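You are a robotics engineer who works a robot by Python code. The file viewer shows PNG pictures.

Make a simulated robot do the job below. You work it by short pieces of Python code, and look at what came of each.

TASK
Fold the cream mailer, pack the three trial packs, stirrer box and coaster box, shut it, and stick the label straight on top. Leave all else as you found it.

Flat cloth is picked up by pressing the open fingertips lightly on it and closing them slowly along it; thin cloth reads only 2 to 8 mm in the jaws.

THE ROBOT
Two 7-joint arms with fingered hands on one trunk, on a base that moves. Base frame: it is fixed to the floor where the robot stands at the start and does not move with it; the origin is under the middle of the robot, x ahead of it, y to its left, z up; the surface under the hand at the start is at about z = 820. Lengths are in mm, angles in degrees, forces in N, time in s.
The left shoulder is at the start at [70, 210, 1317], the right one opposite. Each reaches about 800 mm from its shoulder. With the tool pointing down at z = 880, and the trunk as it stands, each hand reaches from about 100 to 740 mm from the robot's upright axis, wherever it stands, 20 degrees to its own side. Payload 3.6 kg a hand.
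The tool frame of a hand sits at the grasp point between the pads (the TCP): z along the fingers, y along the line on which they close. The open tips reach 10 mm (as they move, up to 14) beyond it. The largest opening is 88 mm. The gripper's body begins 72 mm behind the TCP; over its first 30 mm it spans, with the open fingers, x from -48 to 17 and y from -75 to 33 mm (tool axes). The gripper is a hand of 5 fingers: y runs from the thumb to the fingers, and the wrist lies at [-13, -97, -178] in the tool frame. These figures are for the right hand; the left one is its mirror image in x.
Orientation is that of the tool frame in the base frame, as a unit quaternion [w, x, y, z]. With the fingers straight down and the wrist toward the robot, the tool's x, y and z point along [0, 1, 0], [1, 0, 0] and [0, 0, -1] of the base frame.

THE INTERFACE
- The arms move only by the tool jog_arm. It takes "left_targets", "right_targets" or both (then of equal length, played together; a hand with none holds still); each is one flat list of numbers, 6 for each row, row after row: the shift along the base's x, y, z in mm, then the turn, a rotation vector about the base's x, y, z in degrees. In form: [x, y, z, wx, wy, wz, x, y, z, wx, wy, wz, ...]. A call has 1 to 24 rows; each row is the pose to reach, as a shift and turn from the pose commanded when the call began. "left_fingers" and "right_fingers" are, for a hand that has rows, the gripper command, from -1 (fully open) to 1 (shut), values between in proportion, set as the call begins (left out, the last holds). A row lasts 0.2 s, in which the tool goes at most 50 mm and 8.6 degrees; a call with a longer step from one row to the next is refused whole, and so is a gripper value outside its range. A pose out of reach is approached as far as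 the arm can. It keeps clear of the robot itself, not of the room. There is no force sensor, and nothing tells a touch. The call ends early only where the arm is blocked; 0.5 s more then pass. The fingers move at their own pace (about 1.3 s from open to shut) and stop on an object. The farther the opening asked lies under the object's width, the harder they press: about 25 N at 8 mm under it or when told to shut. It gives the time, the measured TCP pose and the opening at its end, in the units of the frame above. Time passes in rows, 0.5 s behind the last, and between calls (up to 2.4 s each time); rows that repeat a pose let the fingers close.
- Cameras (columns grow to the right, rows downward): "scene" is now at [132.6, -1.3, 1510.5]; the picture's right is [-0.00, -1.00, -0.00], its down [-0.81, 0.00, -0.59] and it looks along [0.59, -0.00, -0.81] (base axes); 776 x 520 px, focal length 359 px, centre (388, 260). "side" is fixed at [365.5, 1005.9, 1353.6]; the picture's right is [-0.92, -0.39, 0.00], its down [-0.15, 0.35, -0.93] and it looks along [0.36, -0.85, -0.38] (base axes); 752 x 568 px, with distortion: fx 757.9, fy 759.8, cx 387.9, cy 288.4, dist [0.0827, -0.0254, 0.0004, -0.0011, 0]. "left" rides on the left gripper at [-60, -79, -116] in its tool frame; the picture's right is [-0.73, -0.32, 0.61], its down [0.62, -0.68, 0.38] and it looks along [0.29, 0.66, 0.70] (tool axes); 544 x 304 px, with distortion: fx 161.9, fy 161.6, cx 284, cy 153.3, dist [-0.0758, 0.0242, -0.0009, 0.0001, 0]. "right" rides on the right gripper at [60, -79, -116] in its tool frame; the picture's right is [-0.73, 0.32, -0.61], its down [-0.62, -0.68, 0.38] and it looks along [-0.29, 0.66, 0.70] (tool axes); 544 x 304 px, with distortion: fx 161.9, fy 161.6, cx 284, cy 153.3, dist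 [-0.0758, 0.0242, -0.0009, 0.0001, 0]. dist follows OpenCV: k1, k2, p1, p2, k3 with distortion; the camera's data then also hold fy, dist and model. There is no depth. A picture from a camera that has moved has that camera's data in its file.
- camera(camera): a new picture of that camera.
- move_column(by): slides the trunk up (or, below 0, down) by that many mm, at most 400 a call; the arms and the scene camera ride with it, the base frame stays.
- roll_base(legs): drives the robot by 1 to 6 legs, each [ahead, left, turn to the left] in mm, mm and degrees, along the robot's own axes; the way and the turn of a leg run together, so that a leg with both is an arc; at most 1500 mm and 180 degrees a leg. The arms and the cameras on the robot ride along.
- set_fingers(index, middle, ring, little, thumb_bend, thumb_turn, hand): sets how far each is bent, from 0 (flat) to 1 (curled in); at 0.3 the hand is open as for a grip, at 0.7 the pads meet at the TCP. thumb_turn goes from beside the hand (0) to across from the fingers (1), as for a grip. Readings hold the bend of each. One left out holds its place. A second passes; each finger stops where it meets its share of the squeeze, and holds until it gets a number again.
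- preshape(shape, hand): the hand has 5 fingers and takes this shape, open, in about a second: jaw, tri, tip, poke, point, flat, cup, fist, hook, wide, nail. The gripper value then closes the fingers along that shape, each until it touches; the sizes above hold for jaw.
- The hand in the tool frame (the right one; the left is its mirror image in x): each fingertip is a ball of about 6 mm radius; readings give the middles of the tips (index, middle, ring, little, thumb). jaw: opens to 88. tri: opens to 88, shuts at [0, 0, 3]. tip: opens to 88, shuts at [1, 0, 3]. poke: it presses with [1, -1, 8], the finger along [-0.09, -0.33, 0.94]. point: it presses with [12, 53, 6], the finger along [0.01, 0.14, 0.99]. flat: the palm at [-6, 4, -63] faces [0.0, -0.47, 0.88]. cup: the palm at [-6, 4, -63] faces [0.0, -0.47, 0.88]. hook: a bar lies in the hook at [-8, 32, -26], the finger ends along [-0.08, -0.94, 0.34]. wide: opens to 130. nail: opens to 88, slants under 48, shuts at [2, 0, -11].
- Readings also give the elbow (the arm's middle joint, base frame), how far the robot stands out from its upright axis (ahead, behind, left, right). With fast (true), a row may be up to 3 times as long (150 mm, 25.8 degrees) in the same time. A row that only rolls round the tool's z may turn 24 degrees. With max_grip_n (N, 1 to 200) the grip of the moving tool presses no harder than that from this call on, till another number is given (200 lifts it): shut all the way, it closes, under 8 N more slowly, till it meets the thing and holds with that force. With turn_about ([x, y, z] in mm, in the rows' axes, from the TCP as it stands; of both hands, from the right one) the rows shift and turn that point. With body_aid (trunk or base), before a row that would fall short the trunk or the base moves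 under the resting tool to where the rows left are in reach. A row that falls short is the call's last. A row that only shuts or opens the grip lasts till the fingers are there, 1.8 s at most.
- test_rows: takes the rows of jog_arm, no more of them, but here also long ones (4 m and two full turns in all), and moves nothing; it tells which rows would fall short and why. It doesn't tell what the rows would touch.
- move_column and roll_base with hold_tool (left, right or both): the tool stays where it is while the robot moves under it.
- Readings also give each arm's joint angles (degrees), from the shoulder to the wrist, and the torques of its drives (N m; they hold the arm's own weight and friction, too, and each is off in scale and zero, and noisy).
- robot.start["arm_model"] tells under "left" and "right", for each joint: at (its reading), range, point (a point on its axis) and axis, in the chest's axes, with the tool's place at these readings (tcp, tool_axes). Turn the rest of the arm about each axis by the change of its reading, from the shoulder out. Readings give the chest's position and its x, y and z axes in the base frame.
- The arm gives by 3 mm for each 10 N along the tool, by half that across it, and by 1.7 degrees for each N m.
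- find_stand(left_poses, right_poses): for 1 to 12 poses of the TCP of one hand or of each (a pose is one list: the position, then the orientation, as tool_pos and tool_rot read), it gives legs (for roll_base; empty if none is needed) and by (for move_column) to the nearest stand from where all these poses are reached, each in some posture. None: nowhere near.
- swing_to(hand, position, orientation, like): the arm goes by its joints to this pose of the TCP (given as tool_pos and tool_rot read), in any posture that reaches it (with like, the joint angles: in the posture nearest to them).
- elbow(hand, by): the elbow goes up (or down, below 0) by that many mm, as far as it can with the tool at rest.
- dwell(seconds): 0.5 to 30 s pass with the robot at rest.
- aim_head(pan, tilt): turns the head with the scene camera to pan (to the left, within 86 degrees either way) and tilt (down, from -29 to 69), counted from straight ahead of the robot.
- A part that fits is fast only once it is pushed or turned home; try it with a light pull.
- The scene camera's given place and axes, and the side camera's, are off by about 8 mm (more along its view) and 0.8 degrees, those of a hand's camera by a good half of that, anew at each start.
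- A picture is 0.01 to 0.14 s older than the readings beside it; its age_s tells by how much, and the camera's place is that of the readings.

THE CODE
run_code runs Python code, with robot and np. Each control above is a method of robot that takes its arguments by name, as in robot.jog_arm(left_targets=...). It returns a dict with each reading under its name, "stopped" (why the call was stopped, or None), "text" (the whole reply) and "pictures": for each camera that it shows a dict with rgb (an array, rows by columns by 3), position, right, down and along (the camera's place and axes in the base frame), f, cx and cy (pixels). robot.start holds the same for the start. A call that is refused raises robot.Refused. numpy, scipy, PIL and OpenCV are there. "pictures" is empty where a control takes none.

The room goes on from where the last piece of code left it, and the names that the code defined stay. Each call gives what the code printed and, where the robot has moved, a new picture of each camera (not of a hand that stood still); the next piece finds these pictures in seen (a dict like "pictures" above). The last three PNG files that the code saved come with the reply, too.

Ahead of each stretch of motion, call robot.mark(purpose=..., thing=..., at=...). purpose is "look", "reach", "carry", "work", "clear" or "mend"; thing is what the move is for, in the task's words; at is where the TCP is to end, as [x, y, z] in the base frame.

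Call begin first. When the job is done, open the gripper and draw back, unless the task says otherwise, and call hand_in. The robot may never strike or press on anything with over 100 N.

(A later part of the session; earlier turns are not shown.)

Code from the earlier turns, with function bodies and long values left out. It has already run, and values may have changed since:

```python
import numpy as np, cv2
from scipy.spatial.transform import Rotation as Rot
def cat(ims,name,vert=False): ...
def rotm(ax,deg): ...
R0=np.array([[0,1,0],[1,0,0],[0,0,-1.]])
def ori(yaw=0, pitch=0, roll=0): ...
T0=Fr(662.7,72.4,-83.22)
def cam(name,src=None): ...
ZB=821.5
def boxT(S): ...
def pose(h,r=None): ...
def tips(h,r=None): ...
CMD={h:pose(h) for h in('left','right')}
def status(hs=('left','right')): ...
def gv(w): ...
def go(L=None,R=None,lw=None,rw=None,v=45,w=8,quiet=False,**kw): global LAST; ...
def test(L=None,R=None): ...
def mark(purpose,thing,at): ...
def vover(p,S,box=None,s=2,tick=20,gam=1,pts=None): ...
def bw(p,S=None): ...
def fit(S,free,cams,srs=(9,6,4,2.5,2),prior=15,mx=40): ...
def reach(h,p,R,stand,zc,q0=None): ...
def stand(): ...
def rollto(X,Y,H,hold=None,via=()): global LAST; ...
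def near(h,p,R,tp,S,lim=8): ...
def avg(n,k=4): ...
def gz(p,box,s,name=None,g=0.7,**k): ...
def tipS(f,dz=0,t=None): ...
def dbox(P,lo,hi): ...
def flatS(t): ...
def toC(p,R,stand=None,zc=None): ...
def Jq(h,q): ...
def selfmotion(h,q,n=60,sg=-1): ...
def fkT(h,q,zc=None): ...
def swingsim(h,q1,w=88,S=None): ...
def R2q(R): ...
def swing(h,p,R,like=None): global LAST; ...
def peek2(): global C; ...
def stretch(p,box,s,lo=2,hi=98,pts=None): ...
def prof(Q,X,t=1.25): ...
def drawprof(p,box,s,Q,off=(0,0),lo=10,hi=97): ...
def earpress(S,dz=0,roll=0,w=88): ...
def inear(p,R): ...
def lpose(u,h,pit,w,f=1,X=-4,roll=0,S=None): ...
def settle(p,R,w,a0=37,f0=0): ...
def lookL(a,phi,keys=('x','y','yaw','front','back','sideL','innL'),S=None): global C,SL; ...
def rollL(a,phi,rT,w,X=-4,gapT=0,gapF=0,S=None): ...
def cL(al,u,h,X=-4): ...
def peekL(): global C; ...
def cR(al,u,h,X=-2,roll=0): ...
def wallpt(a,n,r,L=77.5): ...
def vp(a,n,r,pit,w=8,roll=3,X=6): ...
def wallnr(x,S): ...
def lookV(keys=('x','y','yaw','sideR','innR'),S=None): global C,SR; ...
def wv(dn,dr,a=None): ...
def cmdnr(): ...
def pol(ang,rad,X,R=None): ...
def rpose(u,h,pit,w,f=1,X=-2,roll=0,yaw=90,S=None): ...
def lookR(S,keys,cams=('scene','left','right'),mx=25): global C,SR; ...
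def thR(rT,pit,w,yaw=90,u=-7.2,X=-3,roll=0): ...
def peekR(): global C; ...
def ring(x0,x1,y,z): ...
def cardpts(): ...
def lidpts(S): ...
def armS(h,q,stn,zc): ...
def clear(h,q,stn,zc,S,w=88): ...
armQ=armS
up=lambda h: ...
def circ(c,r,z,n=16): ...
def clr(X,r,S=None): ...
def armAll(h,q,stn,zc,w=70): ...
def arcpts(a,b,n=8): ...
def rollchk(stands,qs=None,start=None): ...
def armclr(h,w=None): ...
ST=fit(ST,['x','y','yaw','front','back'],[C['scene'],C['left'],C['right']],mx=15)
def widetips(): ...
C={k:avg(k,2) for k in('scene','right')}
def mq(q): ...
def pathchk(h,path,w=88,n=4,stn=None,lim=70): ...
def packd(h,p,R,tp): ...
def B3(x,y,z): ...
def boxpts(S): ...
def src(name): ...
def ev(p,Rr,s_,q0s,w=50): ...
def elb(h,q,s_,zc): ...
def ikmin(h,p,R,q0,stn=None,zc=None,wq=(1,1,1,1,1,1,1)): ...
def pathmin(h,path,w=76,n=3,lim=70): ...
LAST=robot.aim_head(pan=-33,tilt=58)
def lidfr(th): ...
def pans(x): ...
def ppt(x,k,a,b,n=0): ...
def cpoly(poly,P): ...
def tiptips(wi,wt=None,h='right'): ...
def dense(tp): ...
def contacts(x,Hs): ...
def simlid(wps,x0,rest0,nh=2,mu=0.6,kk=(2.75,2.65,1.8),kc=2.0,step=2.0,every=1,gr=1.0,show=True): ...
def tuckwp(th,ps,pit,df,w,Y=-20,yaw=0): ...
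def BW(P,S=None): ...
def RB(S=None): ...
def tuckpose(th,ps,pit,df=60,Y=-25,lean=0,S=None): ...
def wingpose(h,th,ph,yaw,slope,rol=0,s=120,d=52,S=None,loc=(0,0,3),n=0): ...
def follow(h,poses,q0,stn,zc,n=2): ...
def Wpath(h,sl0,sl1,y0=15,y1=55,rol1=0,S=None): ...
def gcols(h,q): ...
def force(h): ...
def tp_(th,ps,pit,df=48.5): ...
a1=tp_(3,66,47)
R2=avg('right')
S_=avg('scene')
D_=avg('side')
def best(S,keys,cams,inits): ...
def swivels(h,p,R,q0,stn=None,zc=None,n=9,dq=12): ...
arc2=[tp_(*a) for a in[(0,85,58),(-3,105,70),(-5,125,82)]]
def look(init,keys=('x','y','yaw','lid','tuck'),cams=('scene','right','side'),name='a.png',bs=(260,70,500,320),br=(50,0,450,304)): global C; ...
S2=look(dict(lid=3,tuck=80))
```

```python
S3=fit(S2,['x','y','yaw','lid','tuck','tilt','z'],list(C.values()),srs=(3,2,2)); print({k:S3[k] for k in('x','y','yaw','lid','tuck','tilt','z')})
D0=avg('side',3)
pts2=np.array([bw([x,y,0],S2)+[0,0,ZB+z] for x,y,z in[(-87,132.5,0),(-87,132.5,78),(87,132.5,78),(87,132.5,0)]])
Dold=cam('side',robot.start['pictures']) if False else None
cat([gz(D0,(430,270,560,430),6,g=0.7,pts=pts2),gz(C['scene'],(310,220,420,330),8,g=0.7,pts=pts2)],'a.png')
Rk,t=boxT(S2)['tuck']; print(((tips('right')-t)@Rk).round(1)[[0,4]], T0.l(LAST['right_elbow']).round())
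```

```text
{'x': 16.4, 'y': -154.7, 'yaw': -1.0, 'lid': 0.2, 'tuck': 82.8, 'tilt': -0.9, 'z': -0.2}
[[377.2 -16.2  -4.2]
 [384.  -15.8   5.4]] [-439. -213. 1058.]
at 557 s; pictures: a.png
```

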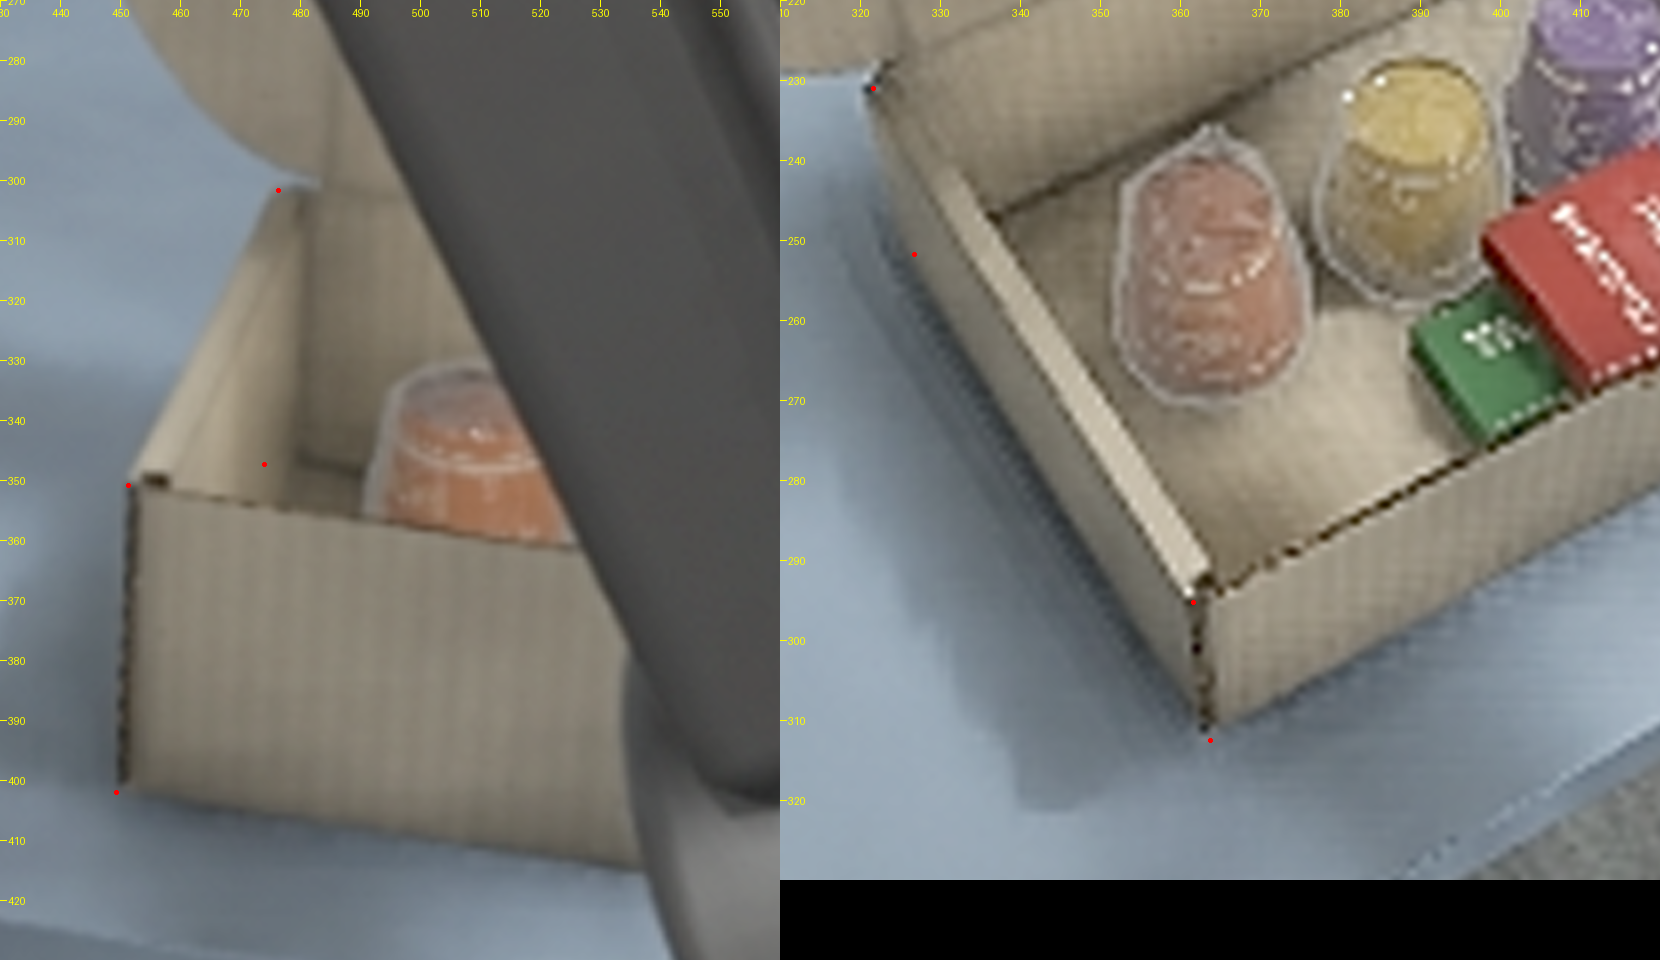

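```python
go(R=[(*tp_(-6,114,75),5)],w=4); print(force('right'),LAST['chest position'][2],LAST['right_fingertips'][0],LAST['right_fingertips'][4])
S2=look(dict(lid=-3,tuck=100),keys=('x','y','yaw','lid','tuck','tilt'))
Rk,t=boxT(S2)['tuck']; print(((tips('right')-t)@Rk).round(1)[[0,4]], T0.l(LAST['right_elbow']).round(),near('right',*pose('right'),LAST['right_fingertips'],S2,30))
```

```text
right p [  73.  -173.1 1057. ] ypr [ 7.  76.1  1.8] err [0.1 1.3 4.6] [-0.2 -0.9  0.2] w 0.0 q [-7, 8, 20, 98, -38, 30, 56]
(array([  4.7,  -0.1, -14. ]), array([-0.4 ,  0.49,  0.02,  0.35, -0.27, -0.07, -0.01])) 1320.1 [0.1, 10.0, 4.0] [1.0, -1.4, 1.0]
{'x': 21.9, 'y': -155.9, 'yaw': -0.5, 'lid': -3.7, 'tuck': 101.5, 'tilt': -0.5}
[[377.6 -16.1  -3.4]
 [384.5 -15.7   6.2]] [-398. -115. 1016.] ['tuck:index--4']
at 559 s; pictures: scene, right, side, a.png
```

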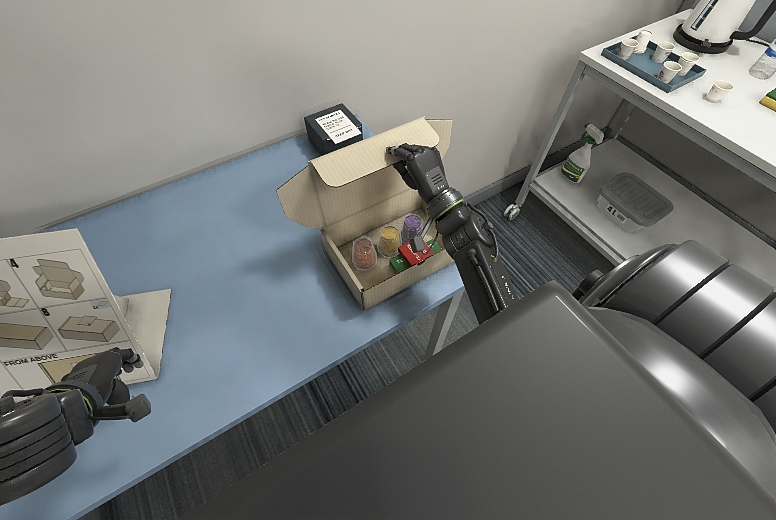

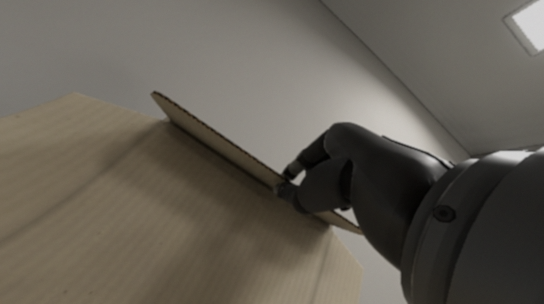

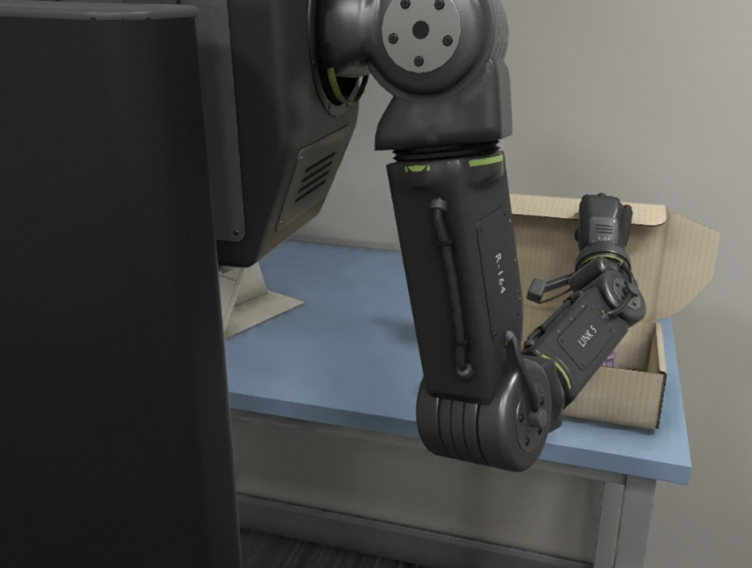

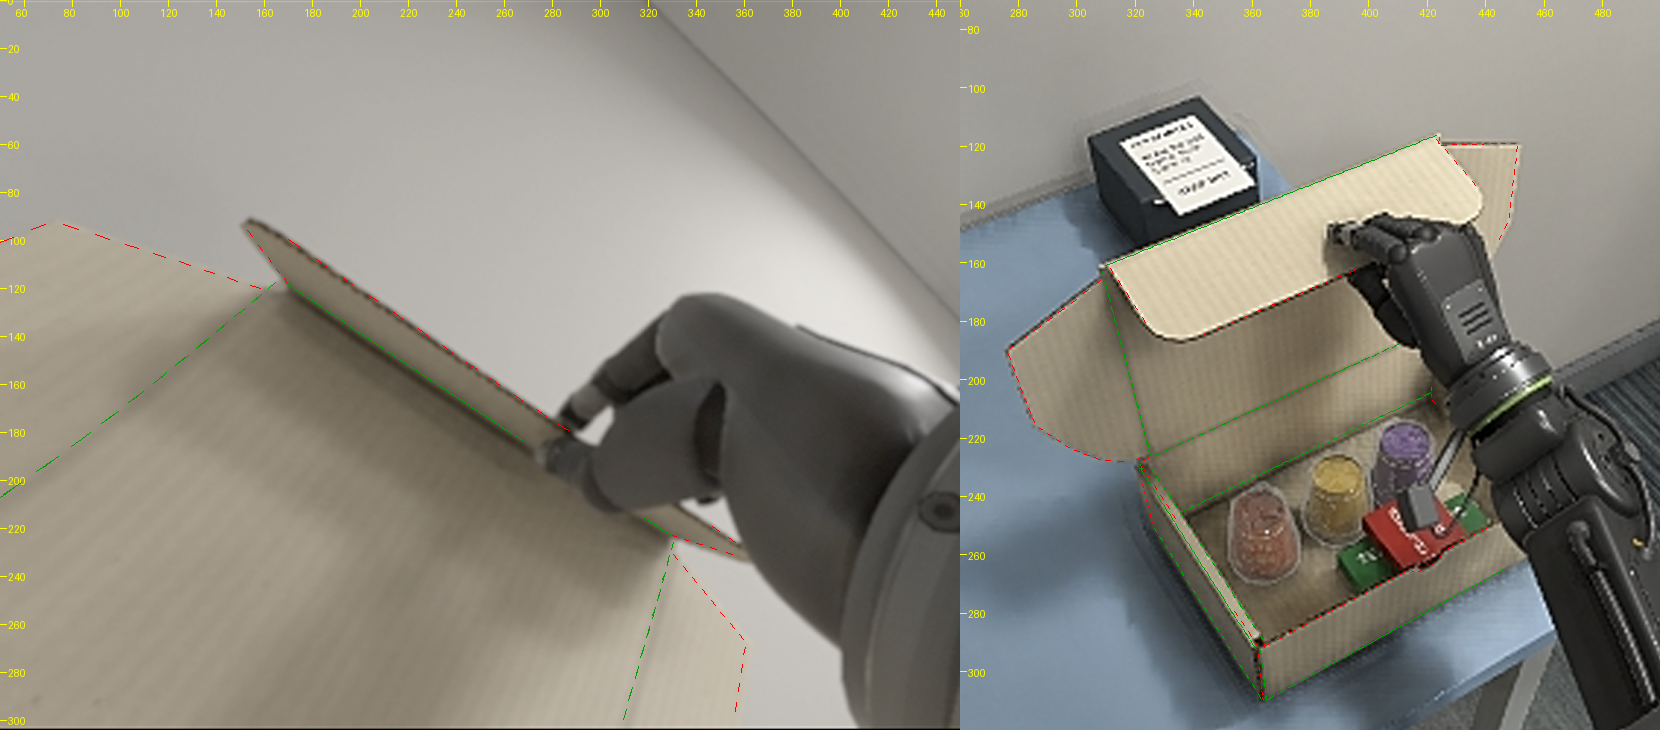

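```python
ST.update(x=21.5,y=-155.5,yaw=-0.6)
LAST=robot.set_fingers(hand='right',thumb_bend=0.36); status(['right']); print(force('right'),LAST['chest position'][2],LAST['right_fingertips'][0],LAST['right_fingertips'][4],LAST['right_bend'])
S2=look(dict(lid=-3,tuck=103),keys=('x','y','yaw','lid','tuck','tilt'))
Rk,t=boxT(S2)['tuck']; print(((tips('right')-t)@Rk).round(1)[[0,4]])
```

```text
right p [  72.7 -172.8 1054.2] ypr [ 6.9 75.2  1.8] err [-0.2  1.6  1.8] [-0.3 -0.   0.2] w 42.2 q [-8, 9, 19, 98, -38, 30, 56]
(array([ 3.2, -1. , -4.8]), array([-0.5 ,  0.32, -0.05,  0.41, -0.24, -0.11, -0.02])) 1320.4 [0.0, 14.1, 5.6] [-6.7, -41.7, 3.8] [0.58, 1.0, 1.0, 1.0, 0.33, 1.0]
{'x': 22.4, 'y': -156.0, 'yaw': -0.6, 'lid': -5.5, 'tuck': 104.4, 'tilt': -0.8}
[[379.3 -15.5  -5.3]
 [402.1 -22.5  45.6]]
at 560 s; pictures: scene, right, side, a.png
```

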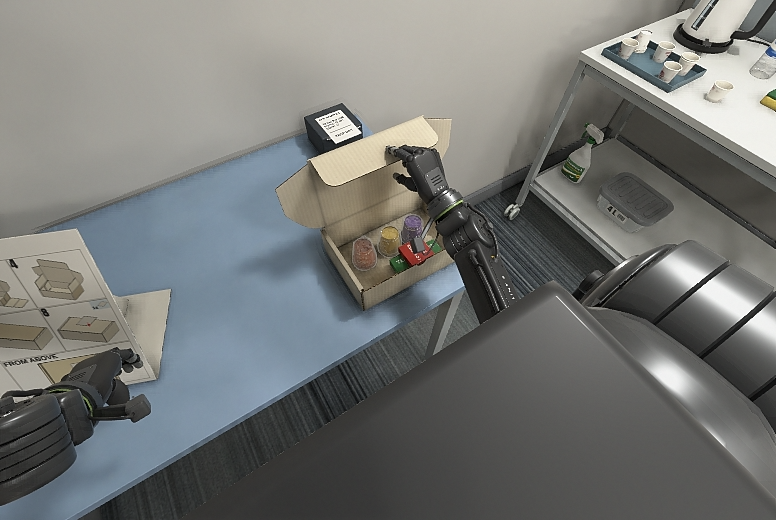

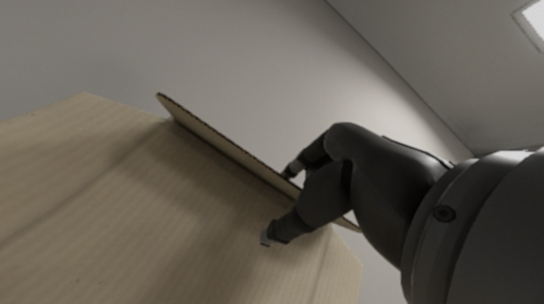

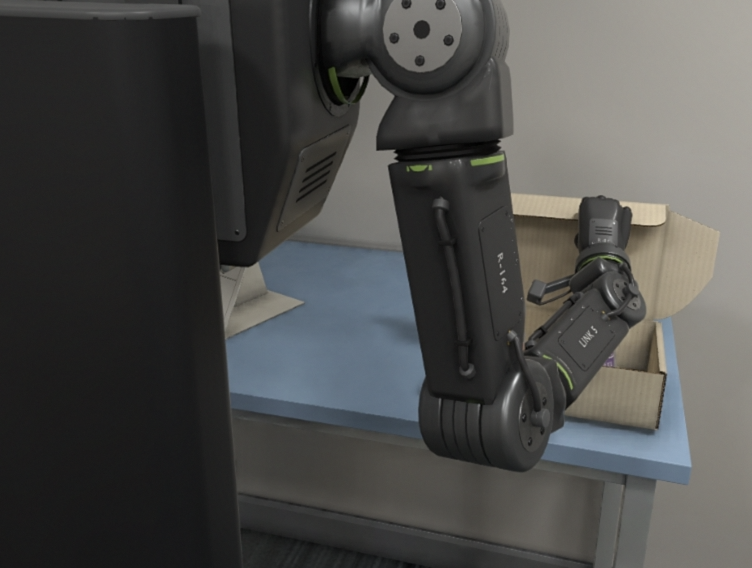

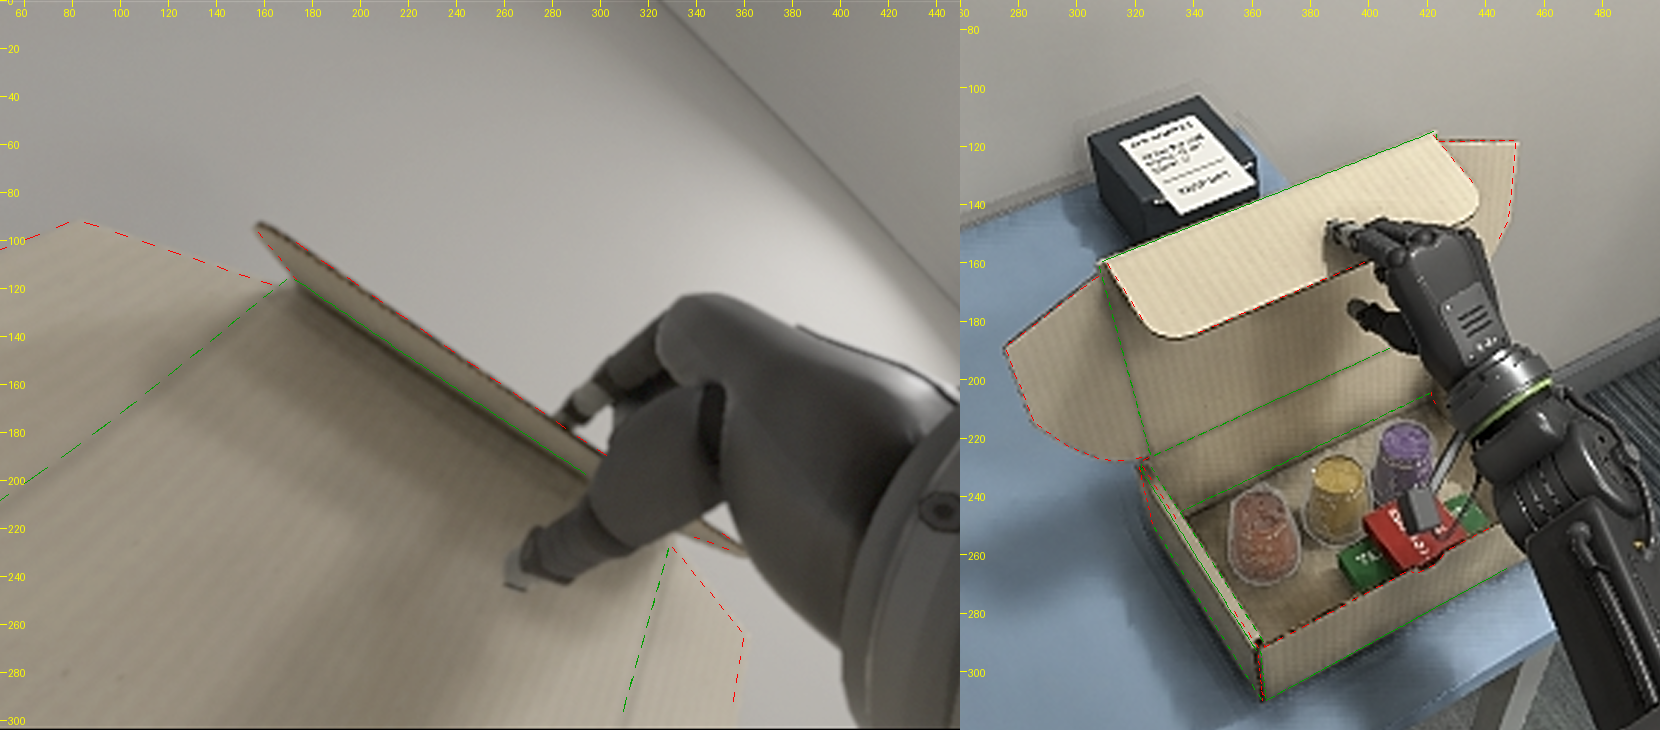

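```python
ST.update(x=22.0,y=-155.8,yaw=-0.6)
def idxpose(P,R,loc): return np.array(P)-R@np.array(loc,float),R
def tk(th,ps,pit,df,n,loc):
    R=RB()@rotm([0,1,0],-pit)@rotm([1,0,0],8)@R0; return idxpose(BW(ppt((th,ps,0),'tuck',df,-16,n)),R,loc)
print(tk(-7,104.4,75,46,-5.3,[0,14,5.6])[0],pose('right')[0])
rel_=[tk(-6,82,66,47,-7,[0,12.5,5]),tk(-5,60,58,48,-8,[0,10.5,4.5]),tk(-4.5,48,55,52,-14,[0,10,4]),tk(-4.5,48,52,100,-22,[0,10,4])]
mark('clear','cream mailer tuck flap',[-35,-172,1115])
for p,Rr in rel_: print(p.round(),near('right',p,Rr,LAST['right_fingertips'],dict(ST,lid=-3,tuck=52),10))
go(R=[(*rel_[0],10),(*rel_[1],10),(*rel_[2],10),(*rel_[3],22),(np.array([-35,-172,1115.]),ori(10,45),35)],w=5); print(force('right'),LAST['right_fingertips'][0])
S2=look(dict(lid=-3,tuck=52))
```

```text
[  76.02 -173.15 1053.49] [  72.71 -172.79 1054.2 ]
[  75. -173. 1075.] ['tuck:index+-2']
[  81. -173. 1094.] ['tuck:index--1']
[  89. -173. 1108.] []
[  62. -173. 1149.] []
right p [ -31.3 -171.3 1115.7] ypr [ 9.9 45.3 -0.1] err [3.7 0.7 0.7] [-0.  -0.3 -0.1] w 38.6 q [-52, 57, 29, 138, -18, -17, 76]
(array([-3.8, -1.3,  0.6]), array([ 0.12, -0.15,  0.23, -0.04,  0.21,  0.03, -0.09])) [0.5, 10.1, 6.1]
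{'x': 16.8, 'y': -154.1, 'yaw': -1.0, 'lid': -3.8, 'tuck': 54.0}
at 563 s; pictures: scene, right, side, a.png
```

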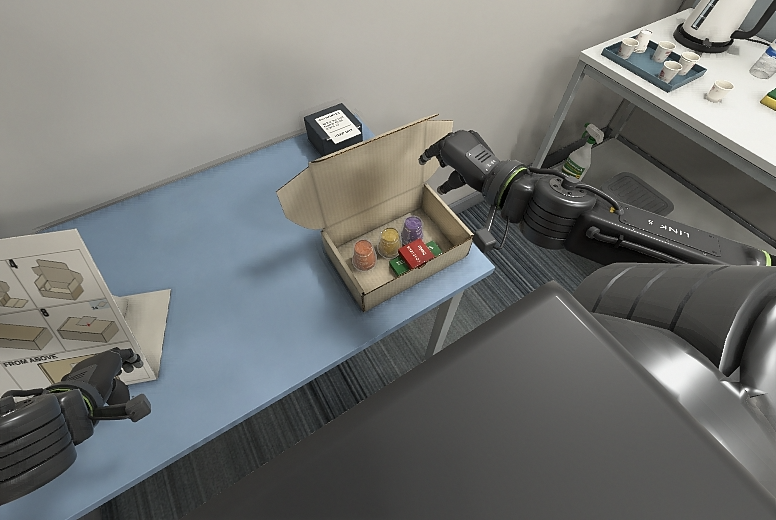

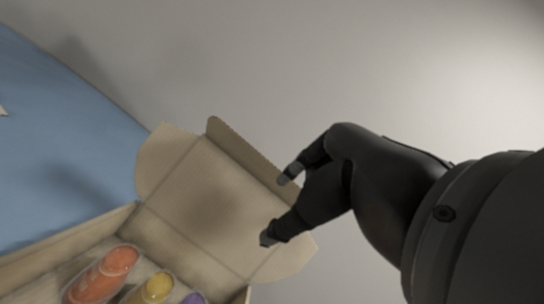

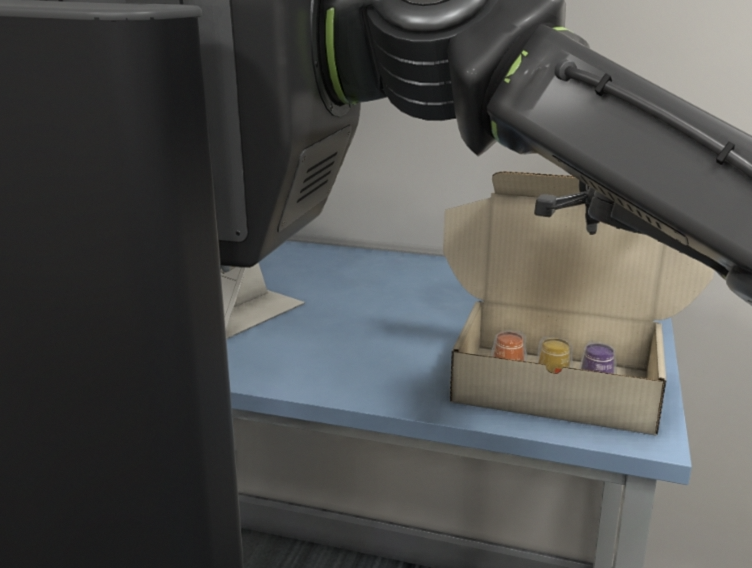

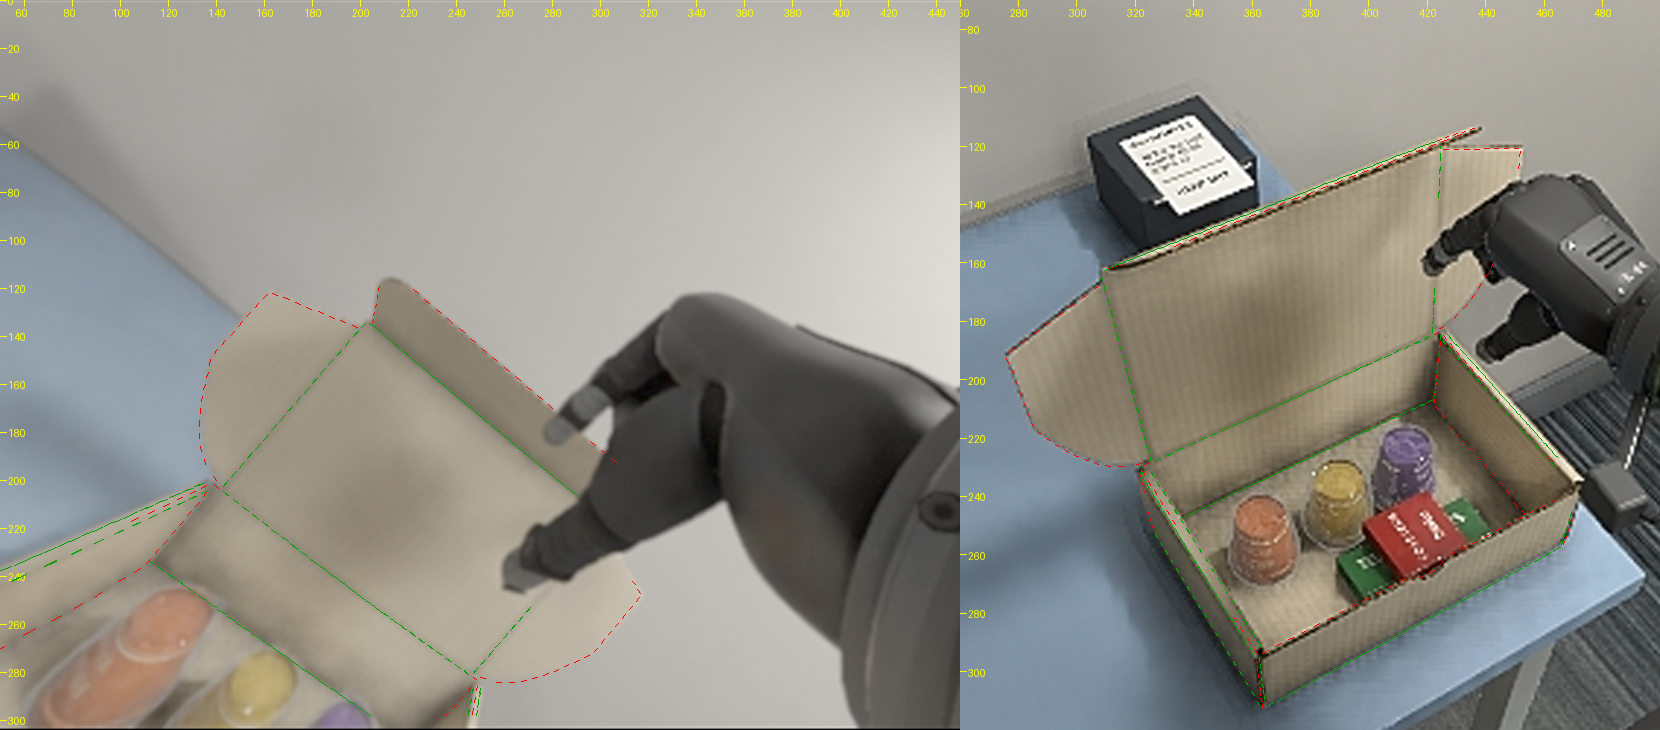

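```python
ST.update(x=16.6,y=-154.2,yaw=-0.9,lid=-3.8,tuck=54)
def WA(h,S=None,sl=30,s=122,d=48):
    return [wingpose(h,th,ph,ph-12,sl,rol=th,s=s,d=d,S=S) for th,ph in[(-5.3,0),(-4.5,20),(-3.5,41),(-2,63)]]
def WB(h,S=None,s=122,d=45,loc=(0,10,5),L=[(-2,80,45,30,0),(0,97,38,30,0),(18,97,32,32,6),(38,97,27,34,13),(57,97,23,36,20)]):
    return [wingpose(h,th,ph,yaw,sl,rol=rol,s=s,d=d,S=S,loc=loc,n=-6) for th,ph,yaw,sl,rol in L]
tpo=lambda h: np.array([[0,10,5],[-7,-2.6,-48],[-21,-5,-54],[-31,-5,-58],[0,-38,3]])*([-1,1,1] if h=='left' else 1)
for (th,ph),(p,Rr) in zip([(-2,80),(0,97),(18,97),(38,97),(57,97)],WB('right')):
    print(th,ph,p.round(),near('right',p,Rr,tpo('right'),dict(ST,lid=th+1.5,wingR=ph,wingL=ph),20))
for stn in [(-450,-150,0),(-490,-150,0)]:
  for q0_ in ([30,60,-40,80,80,-40,30],[60,60,-70,80,90,-50,40]):
    P=WA('right')+WB('right'); m,q=reach('right',*P[0],stn,1319,q0=q0_); print(stn,round(m),elb('right',q,stn,1319))
    for o in follow('right',P,q,stn,1319): print('    ',o[0],o[2])
```

```text
-2 80 [  54. -286. 1025.] ['wingR:index--2']
0 97 [  48. -274. 1024.] ['wingR:index--1']
18 97 [  12. -274. 1003.] ['wingR:index--1']
38 97 [ -18. -275.  968.] ['wingR:index--1']
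57 97 [ -34. -275.  927.] ['front:thumb+7', 'feR:thumb+18', 'sideR:thumb+19', 'stripR:thumb-15', 'innR:thumb-15', 'wingR:index--1']
(-450, -150, 0) 30 [-227. -555. 1135.]
     [34, 42, -36, 76, 109, -51, 6] 29
     [20, 50, -33, 99, 77, -29, 47] 44
     [1, 30, -13, 116, 25, -44, 78] 28
     [-7, 5, -11, 123, -14, -53, 89] 21
     [-8, 9, -13, 124, -9, -49, 88] 20
     [-8, 15, -14, 124, -1, -47, 86] 20
     [-16, 21, -15, 124, 0, -33, 84] 19
     [-22, 23, -15, 119, -4, -16, 82] 25
     [-24, 21, -15, 109, -8, 1, 78] 34
(-450, -150, 0) 30 [-227. -555. 1135.]
     [34, 42, -36, 76, 109, -51, 6] 29
     [20, 50, -33, 99, 77, -29, 47] 44
     [1, 30, -13, 116, 25, -44, 78] 28
     [-7, 5, -11, 123, -14, -53, 89] 21
     [-8, 9, -13, 124, -9, -49, 88] 20
     [-8, 15, -14, 124, -1, -47, 86] 20
     [-16, 21, -15, 124, 0, -33, 84] 19
     [-22, 23, -15, 119, -4, -16, 82] 25
     [-24, 21, -15, 109, -8, 1, 78] 34
(-490, -150, 0) 26 [-232. -532. 1144.]
     [42, 37, -40, 62, 111, -55, 0] 26
     [31, 48, -42, 90, 84, -28, 41] 52
     [10, 31, -18, 108, 27, -42, 80] 36
     [1, 8, -13, 115, -14, -53, 94] 27
     [0, 12, -15, 116, -8, -49, 92] 27
     [1, 17, -17, 116, 0, -46, 89] 27
     [-7, 23, -18, 118, 0, -34, 88] 26
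     [-14, 24, -18, 113, -4, -17, 85] 30
     [-17, 22, -17, 104, -8, -1, 82] 39
(-490, -150, 0) 26 [-232. -532. 1144.]
     [42, 37, -40, 62, 111, -55, 0] 26
     [31, 48, -42, 90, 84, -28, 41] 52
     [10, 31, -18, 108, 27, -42, 80] 36
     [1, 8, -13, 115, -14, -53, 94] 27
     [0, 12, -15, 116, -8, -49, 92] 27
     [1, 17, -17, 116, 0, -46, 89] 27
     [-7, 23, -18, 118, 0, -34, 88] 26
     [-14, 24, -18, 113, -4, -17, 85] 30
     [-17, 22, -17, 104, -8, -1, 82] 39
at 563 s; pictures: none, as the robot has not moved
```

```python
Ws=(-485,-150,0); rollchk([Ws])
mark('reach','cream mailer lid wings',WA('right')[0][0])
rollto(*Ws); st=stand(); status()
LAST=robot.aim_head(pan=0,tilt=50)
LAST=robot.preshape(shape='tip',hand='left')
S2=look({},cams=('scene','right','left'),bs=(260,130,520,400),br=(60,0,480,304))
for h in('left','right'):
    p,Rr=WA(h,S2)[0]; pre=(p-50*Rr[:,2],Rr); p0,R0_=CMD[h]; rv=Rot.from_matrix(Rr@R0_.T).as_rotvec(); print(h,np.degrees(np.linalg.norm(rv)).round(),pre[0].round())
    P=[(p0+(pre[0]-p0)*f,Rot.from_rotvec(rv*f).as_matrix()@R0_) for f in np.linspace(0,1,6)]
    for o,(pp,RR_) in zip(follow(h,P,LAST[h+'_joint angles'],st,1319),P): print('   ',o[0],o[2],pp.round(),near(h,pp,RR_,tiptips(50,h=h),S2,30))
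```

```text
{}
stand [-483.5 -153.8    0.2] None
left p [-84.5  35.8 965.1] ypr [-4.9  0.   0.1] err [0. 0. 0.] [0. 0. 0.] w 59.9 q [84, 59, -125, 133, 16, -62, 97]
right p [ -58.2 -476.5 1114.8] ypr [10.2 45.2  0. ] err [0. 0. 0.] [0. 0. 0.] w 38.6 q [-52, 57, 29, 138, -18, -17, 76]
{'x': 16.4, 'y': -155.0, 'yaw': -0.9, 'lid': -4.0, 'tuck': 53.8}
left 62.0 [ 132.   58. 1046.]
    [84, 59, -125, 133, 16, -62, 96] 11 [-84.  36. 965.] []
    [89, 63, -124, 124, 29, -41, 90] 20 [-41.  40. 981.] []
    [97, 61, -130, 111, 51, -20, 77] 16 [  2.  45. 998.] []
    [83, 61, -112, 96, 111, -20, 19] 35 [  45.   49. 1014.] ['wingL:index+30']
    [69, 56, -90, 78, 138, -34, -6] 26 [  89.   53. 1030.] ['wingL:index+5']
    [65, 44, -80, 53, 150, -52, -16] 13 [ 132.   58. 1046.] ['wingL:thumb+29']
right 78.0 [ 125. -371. 1046.]
    [-52, 57, 28, 137, -18, -17, 76] 6 [ -58. -476. 1115.] []
    [-45, 75, 21, 130, -4, -17, 87] 14 [ -21. -455. 1101.] []
    [6, 82, -28, 119, 34, -11, 67] 25 [  15. -434. 1087.] []
    [22, 68, -34, 104, 93, -26, 14] 40 [  52. -413. 1074.] []
    [33, 53, -35, 85, 105, -44, 5] 36 [  89. -392. 1060.] []
    [44, 39, -36, 59, 112, -61, 0] 20 [ 125. -371. 1046.] ['wingR:thumb+29']
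at 568 s; pictures: scene, right, left, side
```

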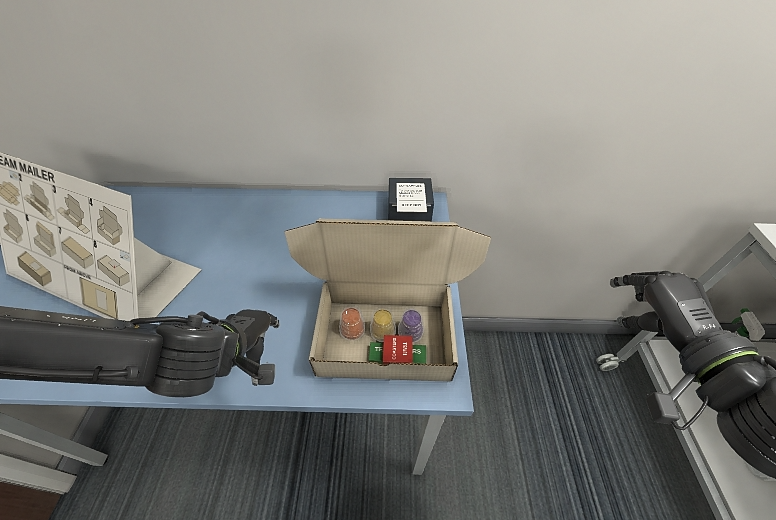

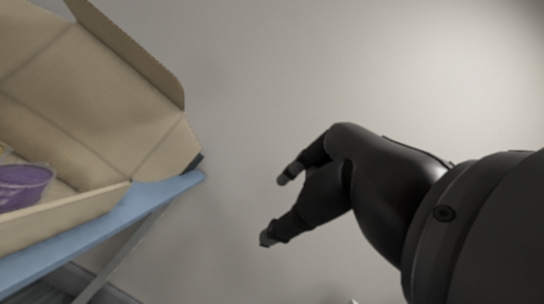

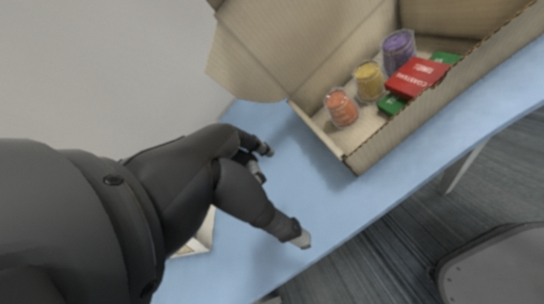

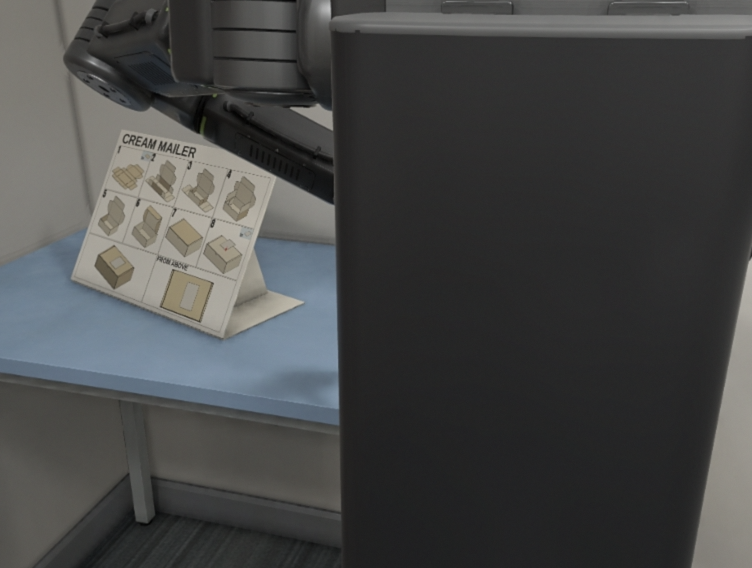

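```python
ST.update(x=16.4,y=-155,yaw=-0.9,lid=-4,tuck=53.8)
PRE={}
for h in('left','right'):
    p,Rr=WA(h)[0]; PRE[h]=(p-58*Rr[:,2]+[-14,0,0],Rr)
    m,q=reach(h,*PRE[h],st,1319,q0=[42,37,-40,62,111,-55,0]); print(h,m,q); PRE[h+'q']=q
q0=np.array(LAST['left_joint angles'])
for f in np.linspace(0,1,9):
    q=q0+(np.array(PRE['leftq'])-q0)*f; A,J,p,Rr=armQ('left',q,st,1319); print(p.round(),near('left',p,Rr,tiptips(88,h='left'),ST,30),clr(*armAll('left',q,st,1319,88)))
```

```text
left 20.6211088285285 [48, 41, -44, 58, 119, -60, -3]
right 22.972949535650102 [43, 44, -40, 64, 117, -58, 0]
[-85.  34. 965.] [] {'card': 295, 'box': 72, 'wall': 544, 'lwall': 575}
[-49.  46. 957.] [] {'card': 269, 'box': 73, 'wall': 507, 'lwall': 584}
[-19.  51. 956.] [] {'card': 253, 'box': 73, 'wall': 474, 'lwall': 592}
[  6.  49. 960.] [] {'card': 243, 'box': 47, 'wall': 446, 'lwall': 601}
[ 28.  41. 971.] ['wingL:index+22'] {'card': 232, 'box': 23, 'wall': 422, 'lwall': 609}
[ 50.  33. 986.] ['wingL:index+-0'] {'card': 207, 'box': 2, 'wall': 399, 'lwall': 617}
[  73.   30. 1007.] ['wingL:index--6'] {'card': 166, 'box': -2, 'wall': 376, 'lwall': 625}
[  98.   37. 1031.] ['wingL:index-17'] {'card': 123, 'box': 19, 'wall': 352, 'lwall': 632}
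[ 123.   60. 1052.] [] {'card': 82, 'box': 46, 'wall': 331, 'lwall': 639}
at 568 s; pictures: none, as the robot has not moved
```

```python
def slerp(Ra,Rb,f): return Rot.from_rotvec(Rot.from_matrix(Rb@Ra.T).as_rotvec()*f).as_matrix()@Ra
Lp=[(np.array([10,88,1010.]),slerp(CMD['left'][1],PRE['left'][1],.5),26),(np.array([85,82,1046.]),slerp(CMD['left'][1],PRE['left'][1],.85),24),(*PRE['left'],16)]
Rp_=[(np.array([25,-435,1088.]),slerp(CMD['right'][1],PRE['right'][1],.5),22),(*PRE['right'],22)]
for p,Rr,_ in Lp: print(near('left',p,Rr,tiptips(60,h='left'),ST,30))
test(L=Lp,R=Rp_)
go(L=Lp,R=Rp_,lw=36,rw=36)
print(armclr('left'),T0.l(LAST['left_elbow']).round(),T0.l(LAST['right_elbow']).round())
S2=look({},keys=('x','y','yaw','lid','tuck','wingL','wingR'),cams=('scene','left','right'),bs=(230,150,550,400),br=(110,40,430,304))
print(LAST['left_fingertips'],LAST['right_fingertips'])
```

```text
[]
[]
[]
Traceback (most recent call last):
  File "code320", line 5, in <module>
    test(L=Lp,R=Rp_)
    ~~~~^^^^^^^^^^^^
  File "code10", line 109, in test
    print(robot.test_rows(**a)['text'])
          ~~~~~~~~~~~~~~~^^^^^
Refused: give rows for one hand, or as many for the one as for the other
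at 568 s; pictures: none, as the robot has not moved
```

```python
test(L=Lp,R=[Rp_[0],Rp_[1],Rp_[1]])
go(L=Lp,R=Rp_,lw=36,rw=36)
print(armclr('left'),T0.l(LAST['left_elbow']).round(),T0.l(LAST['right_elbow']).round())
S2=look({},keys=('x','y','yaw','lid','tuck','wingL','wingR'),cams=('scene','left','right'),bs=(230,150,550,400),br=(110,40,430,304))
print(LAST['left_fingertips'],LAST['right_fingertips'])
```

```text
every row is in reach
left fingertips at the last pose, as now bent (base frame): [[734.0, -88.0, 1045.0], [778.0, -42.0, 1063.0], [791.0, -39.0, 1054.0], [798.0, -37.0, 1047.0], [745.0, 10.0, 1055.0]]
right fingertips at the last pose, as now bent (base frame): [[310.0, -92.0, 1047.0], [259.0, -98.0, 1068.0], [246.0, -99.0, 1058.0], [238.0, -100.0, 1053.0], [289.0, -43.0, 1046.0]]
left p [ 119.3   64.5 1051. ] ypr [ -3.6 -10.6 -60.7] err [-0.5  0.1  0.7] [-0.  0.  0.] w 37.0 q [62, 48, -76, 60, 146, -50, -13]
right p [ 112.7 -376.7 1049.9] ypr [ 2.7 -9.8 61. ] err [-0.2  1.2 -0.4] [ 0.3 -0.4  0.1] w 35.0 q [39, 41, -30, 66, 109, -62, 2]
{'card': 68, 'box': 26} [-214.  266. 1221.] [-239. -555. 1148.]
{'x': 15.7, 'y': -154.5, 'yaw': -1.0, 'lid': -4.0, 'tuck': 54.2, 'wingL': 0.5, 'wingR': -0.5}
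[[0.5, 24.6, 3.3], [7.4, -3.6, -40.1], [20.0, -5.8, -47.1], [31.3, -6.8, -51.9], [-0.9, -25.0, 2.3]] [[0.0, 23.9, 4.2], [-7.1, -4.0, -39.8], [-20.6, -6.6, -46.0], [-29.8, -6.9, -52.7], [0.3, -25.0, 3.8]]
at 572 s; pictures: scene, right, left, side
```

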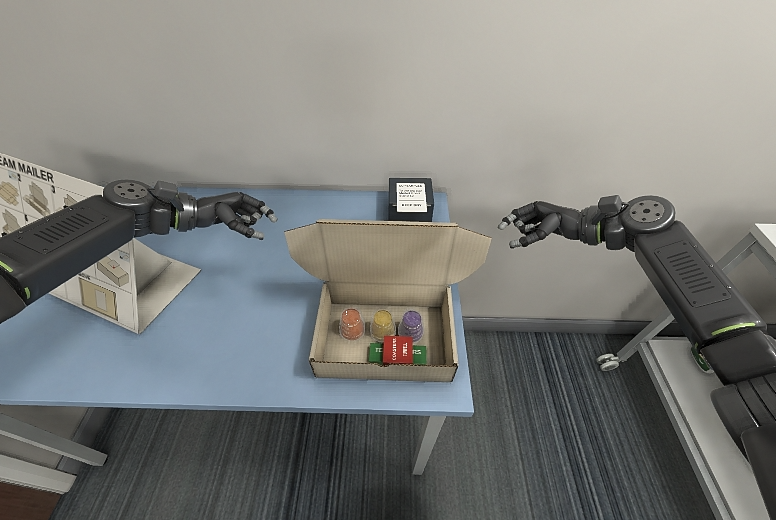

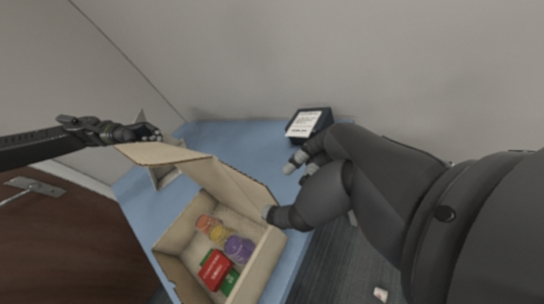

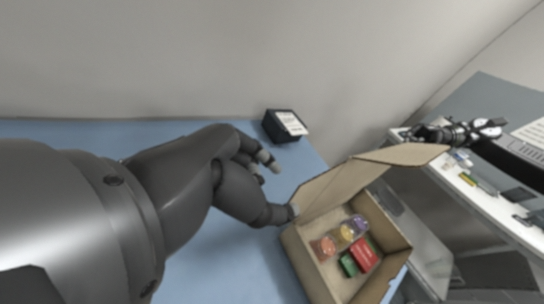

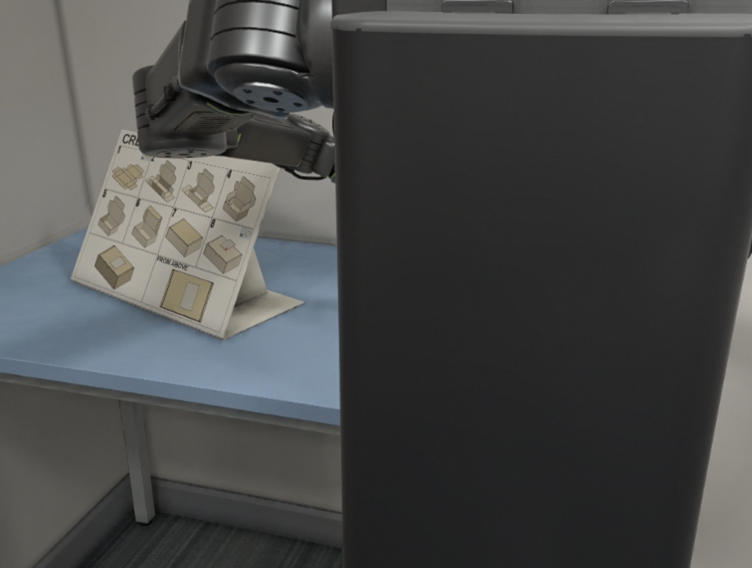

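```python
ST.update(x=16.0,y=-154.7,yaw=-0.95)
LB=[(-2,80,45,30,0),(0,97,38,30,0),(18,97,32,32,4),(38,97,27,34,8),(56,97,23,36,12)]
for h in('left','right'):
    P=[CMD[h]]+WA(h)+WB(h,L=LB); print(h,[o[0] for o in follow(h,P,LAST[h+'_joint angles'],st,1319)])
test(L=WA('left')+WB('left',L=LB),R=WA('right')+WB('right',L=LB))
def ins(h):
    p,Rr=WA(h)[0]; return [(p-32*Rr[:,2]+[-5,0,0],Rr,16),(p,Rr,11)]
go(L=ins('left'),R=ins('right'))
S2=look({},keys=('x','y','yaw','lid','tuck','wingL','wingR'),cams=('scene','left','right'),bs=(230,150,550,400),br=(110,40,430,304))
for h,k in(('left','wingL'),('right','wingR')):
    Rk,t=boxT(S2)[k]; print(((tips(h)-t)@Rk).round(1)[[0,4]])
```

```text
left [[62, 47, -76, 58, 146, -51, -14], [60, 43, -77, 60, 145, -45, -13], [66, 56, -95, 89, 143, -7, 4], [78, 56, -115, 107, 164, 32, -3], [25, 43, -55, 115, 164, 62, -36], [34, 48, -67, 116, 164, 58, -30], [56, 53, -93, 116, 164, 54, -15], [51, 56, -95, 118, 152, 50, -12], [45, 57, -97, 116, 137, 47, -7], [41, 55, -99, 109, 124, 46, 0]]
right [[40, 40, -31, 64, 109, -62, 2], [38, 36, -33, 65, 106, -56, 3], [24, 44, -32, 92, 78, -34, 41], [7, 27, -13, 109, 27, -45, 75], [-1, 4, -10, 117, -14, -53, 88], [-3, 8, -12, 118, -8, -49, 86], [-2, 13, -14, 118, 0, -47, 84], [-9, 19, -15, 120, 4, -37, 82], [-15, 24, -17, 117, 3, -25, 80], [-17, 25, -18, 110, 2, -13, 78]]
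every row is in reach
left fingertips at the last pose, as now bent (base frame): [[637.0, 77.0, 934.0], [658.0, 122.0, 945.0], [668.0, 130.0, 936.0], [677.0, 134.0, 930.0], [614.0, 119.0, 925.0]]
right fingertips at the last pose, as now bent (base frame): [[383.0, 50.0, 933.0], [353.0, 91.0, 944.0], [341.0, 96.0, 935.0], [332.0, 99.0, 930.0], [397.0, 97.0, 924.0]]
left p [ 120.3   15.3 1023.6] ypr [ -3.5 -10.6 -60.7] err [ 0.6 -0.3  1.2] [-0.  -0.   0.3] w 37.0 q [57, 43, -72, 62, 140, -45, -10]
right p [ 113.6 -325.2 1021.7] ypr [ 2.7 -9.8 61. ] err [-0.5  3.2 -0.7] [ 0.3 -0.4  0.1] w 35.0 q [37, 36, -32, 67, 106, -56, 3]
{'x': 15.6, 'y': -155.1, 'yaw': -0.8, 'lid': -3.4, 'tuck': 52.9, 'wingL': -2.5, 'wingR': -2.0}
[[287.6 165.3 -24.3]
 [289.6 173.6  24.6]]
[[ 285.7 -160.9  -22.1]
 [ 286.1 -169.7   26. ]]
at 574 s; pictures: scene, right, left, side
```

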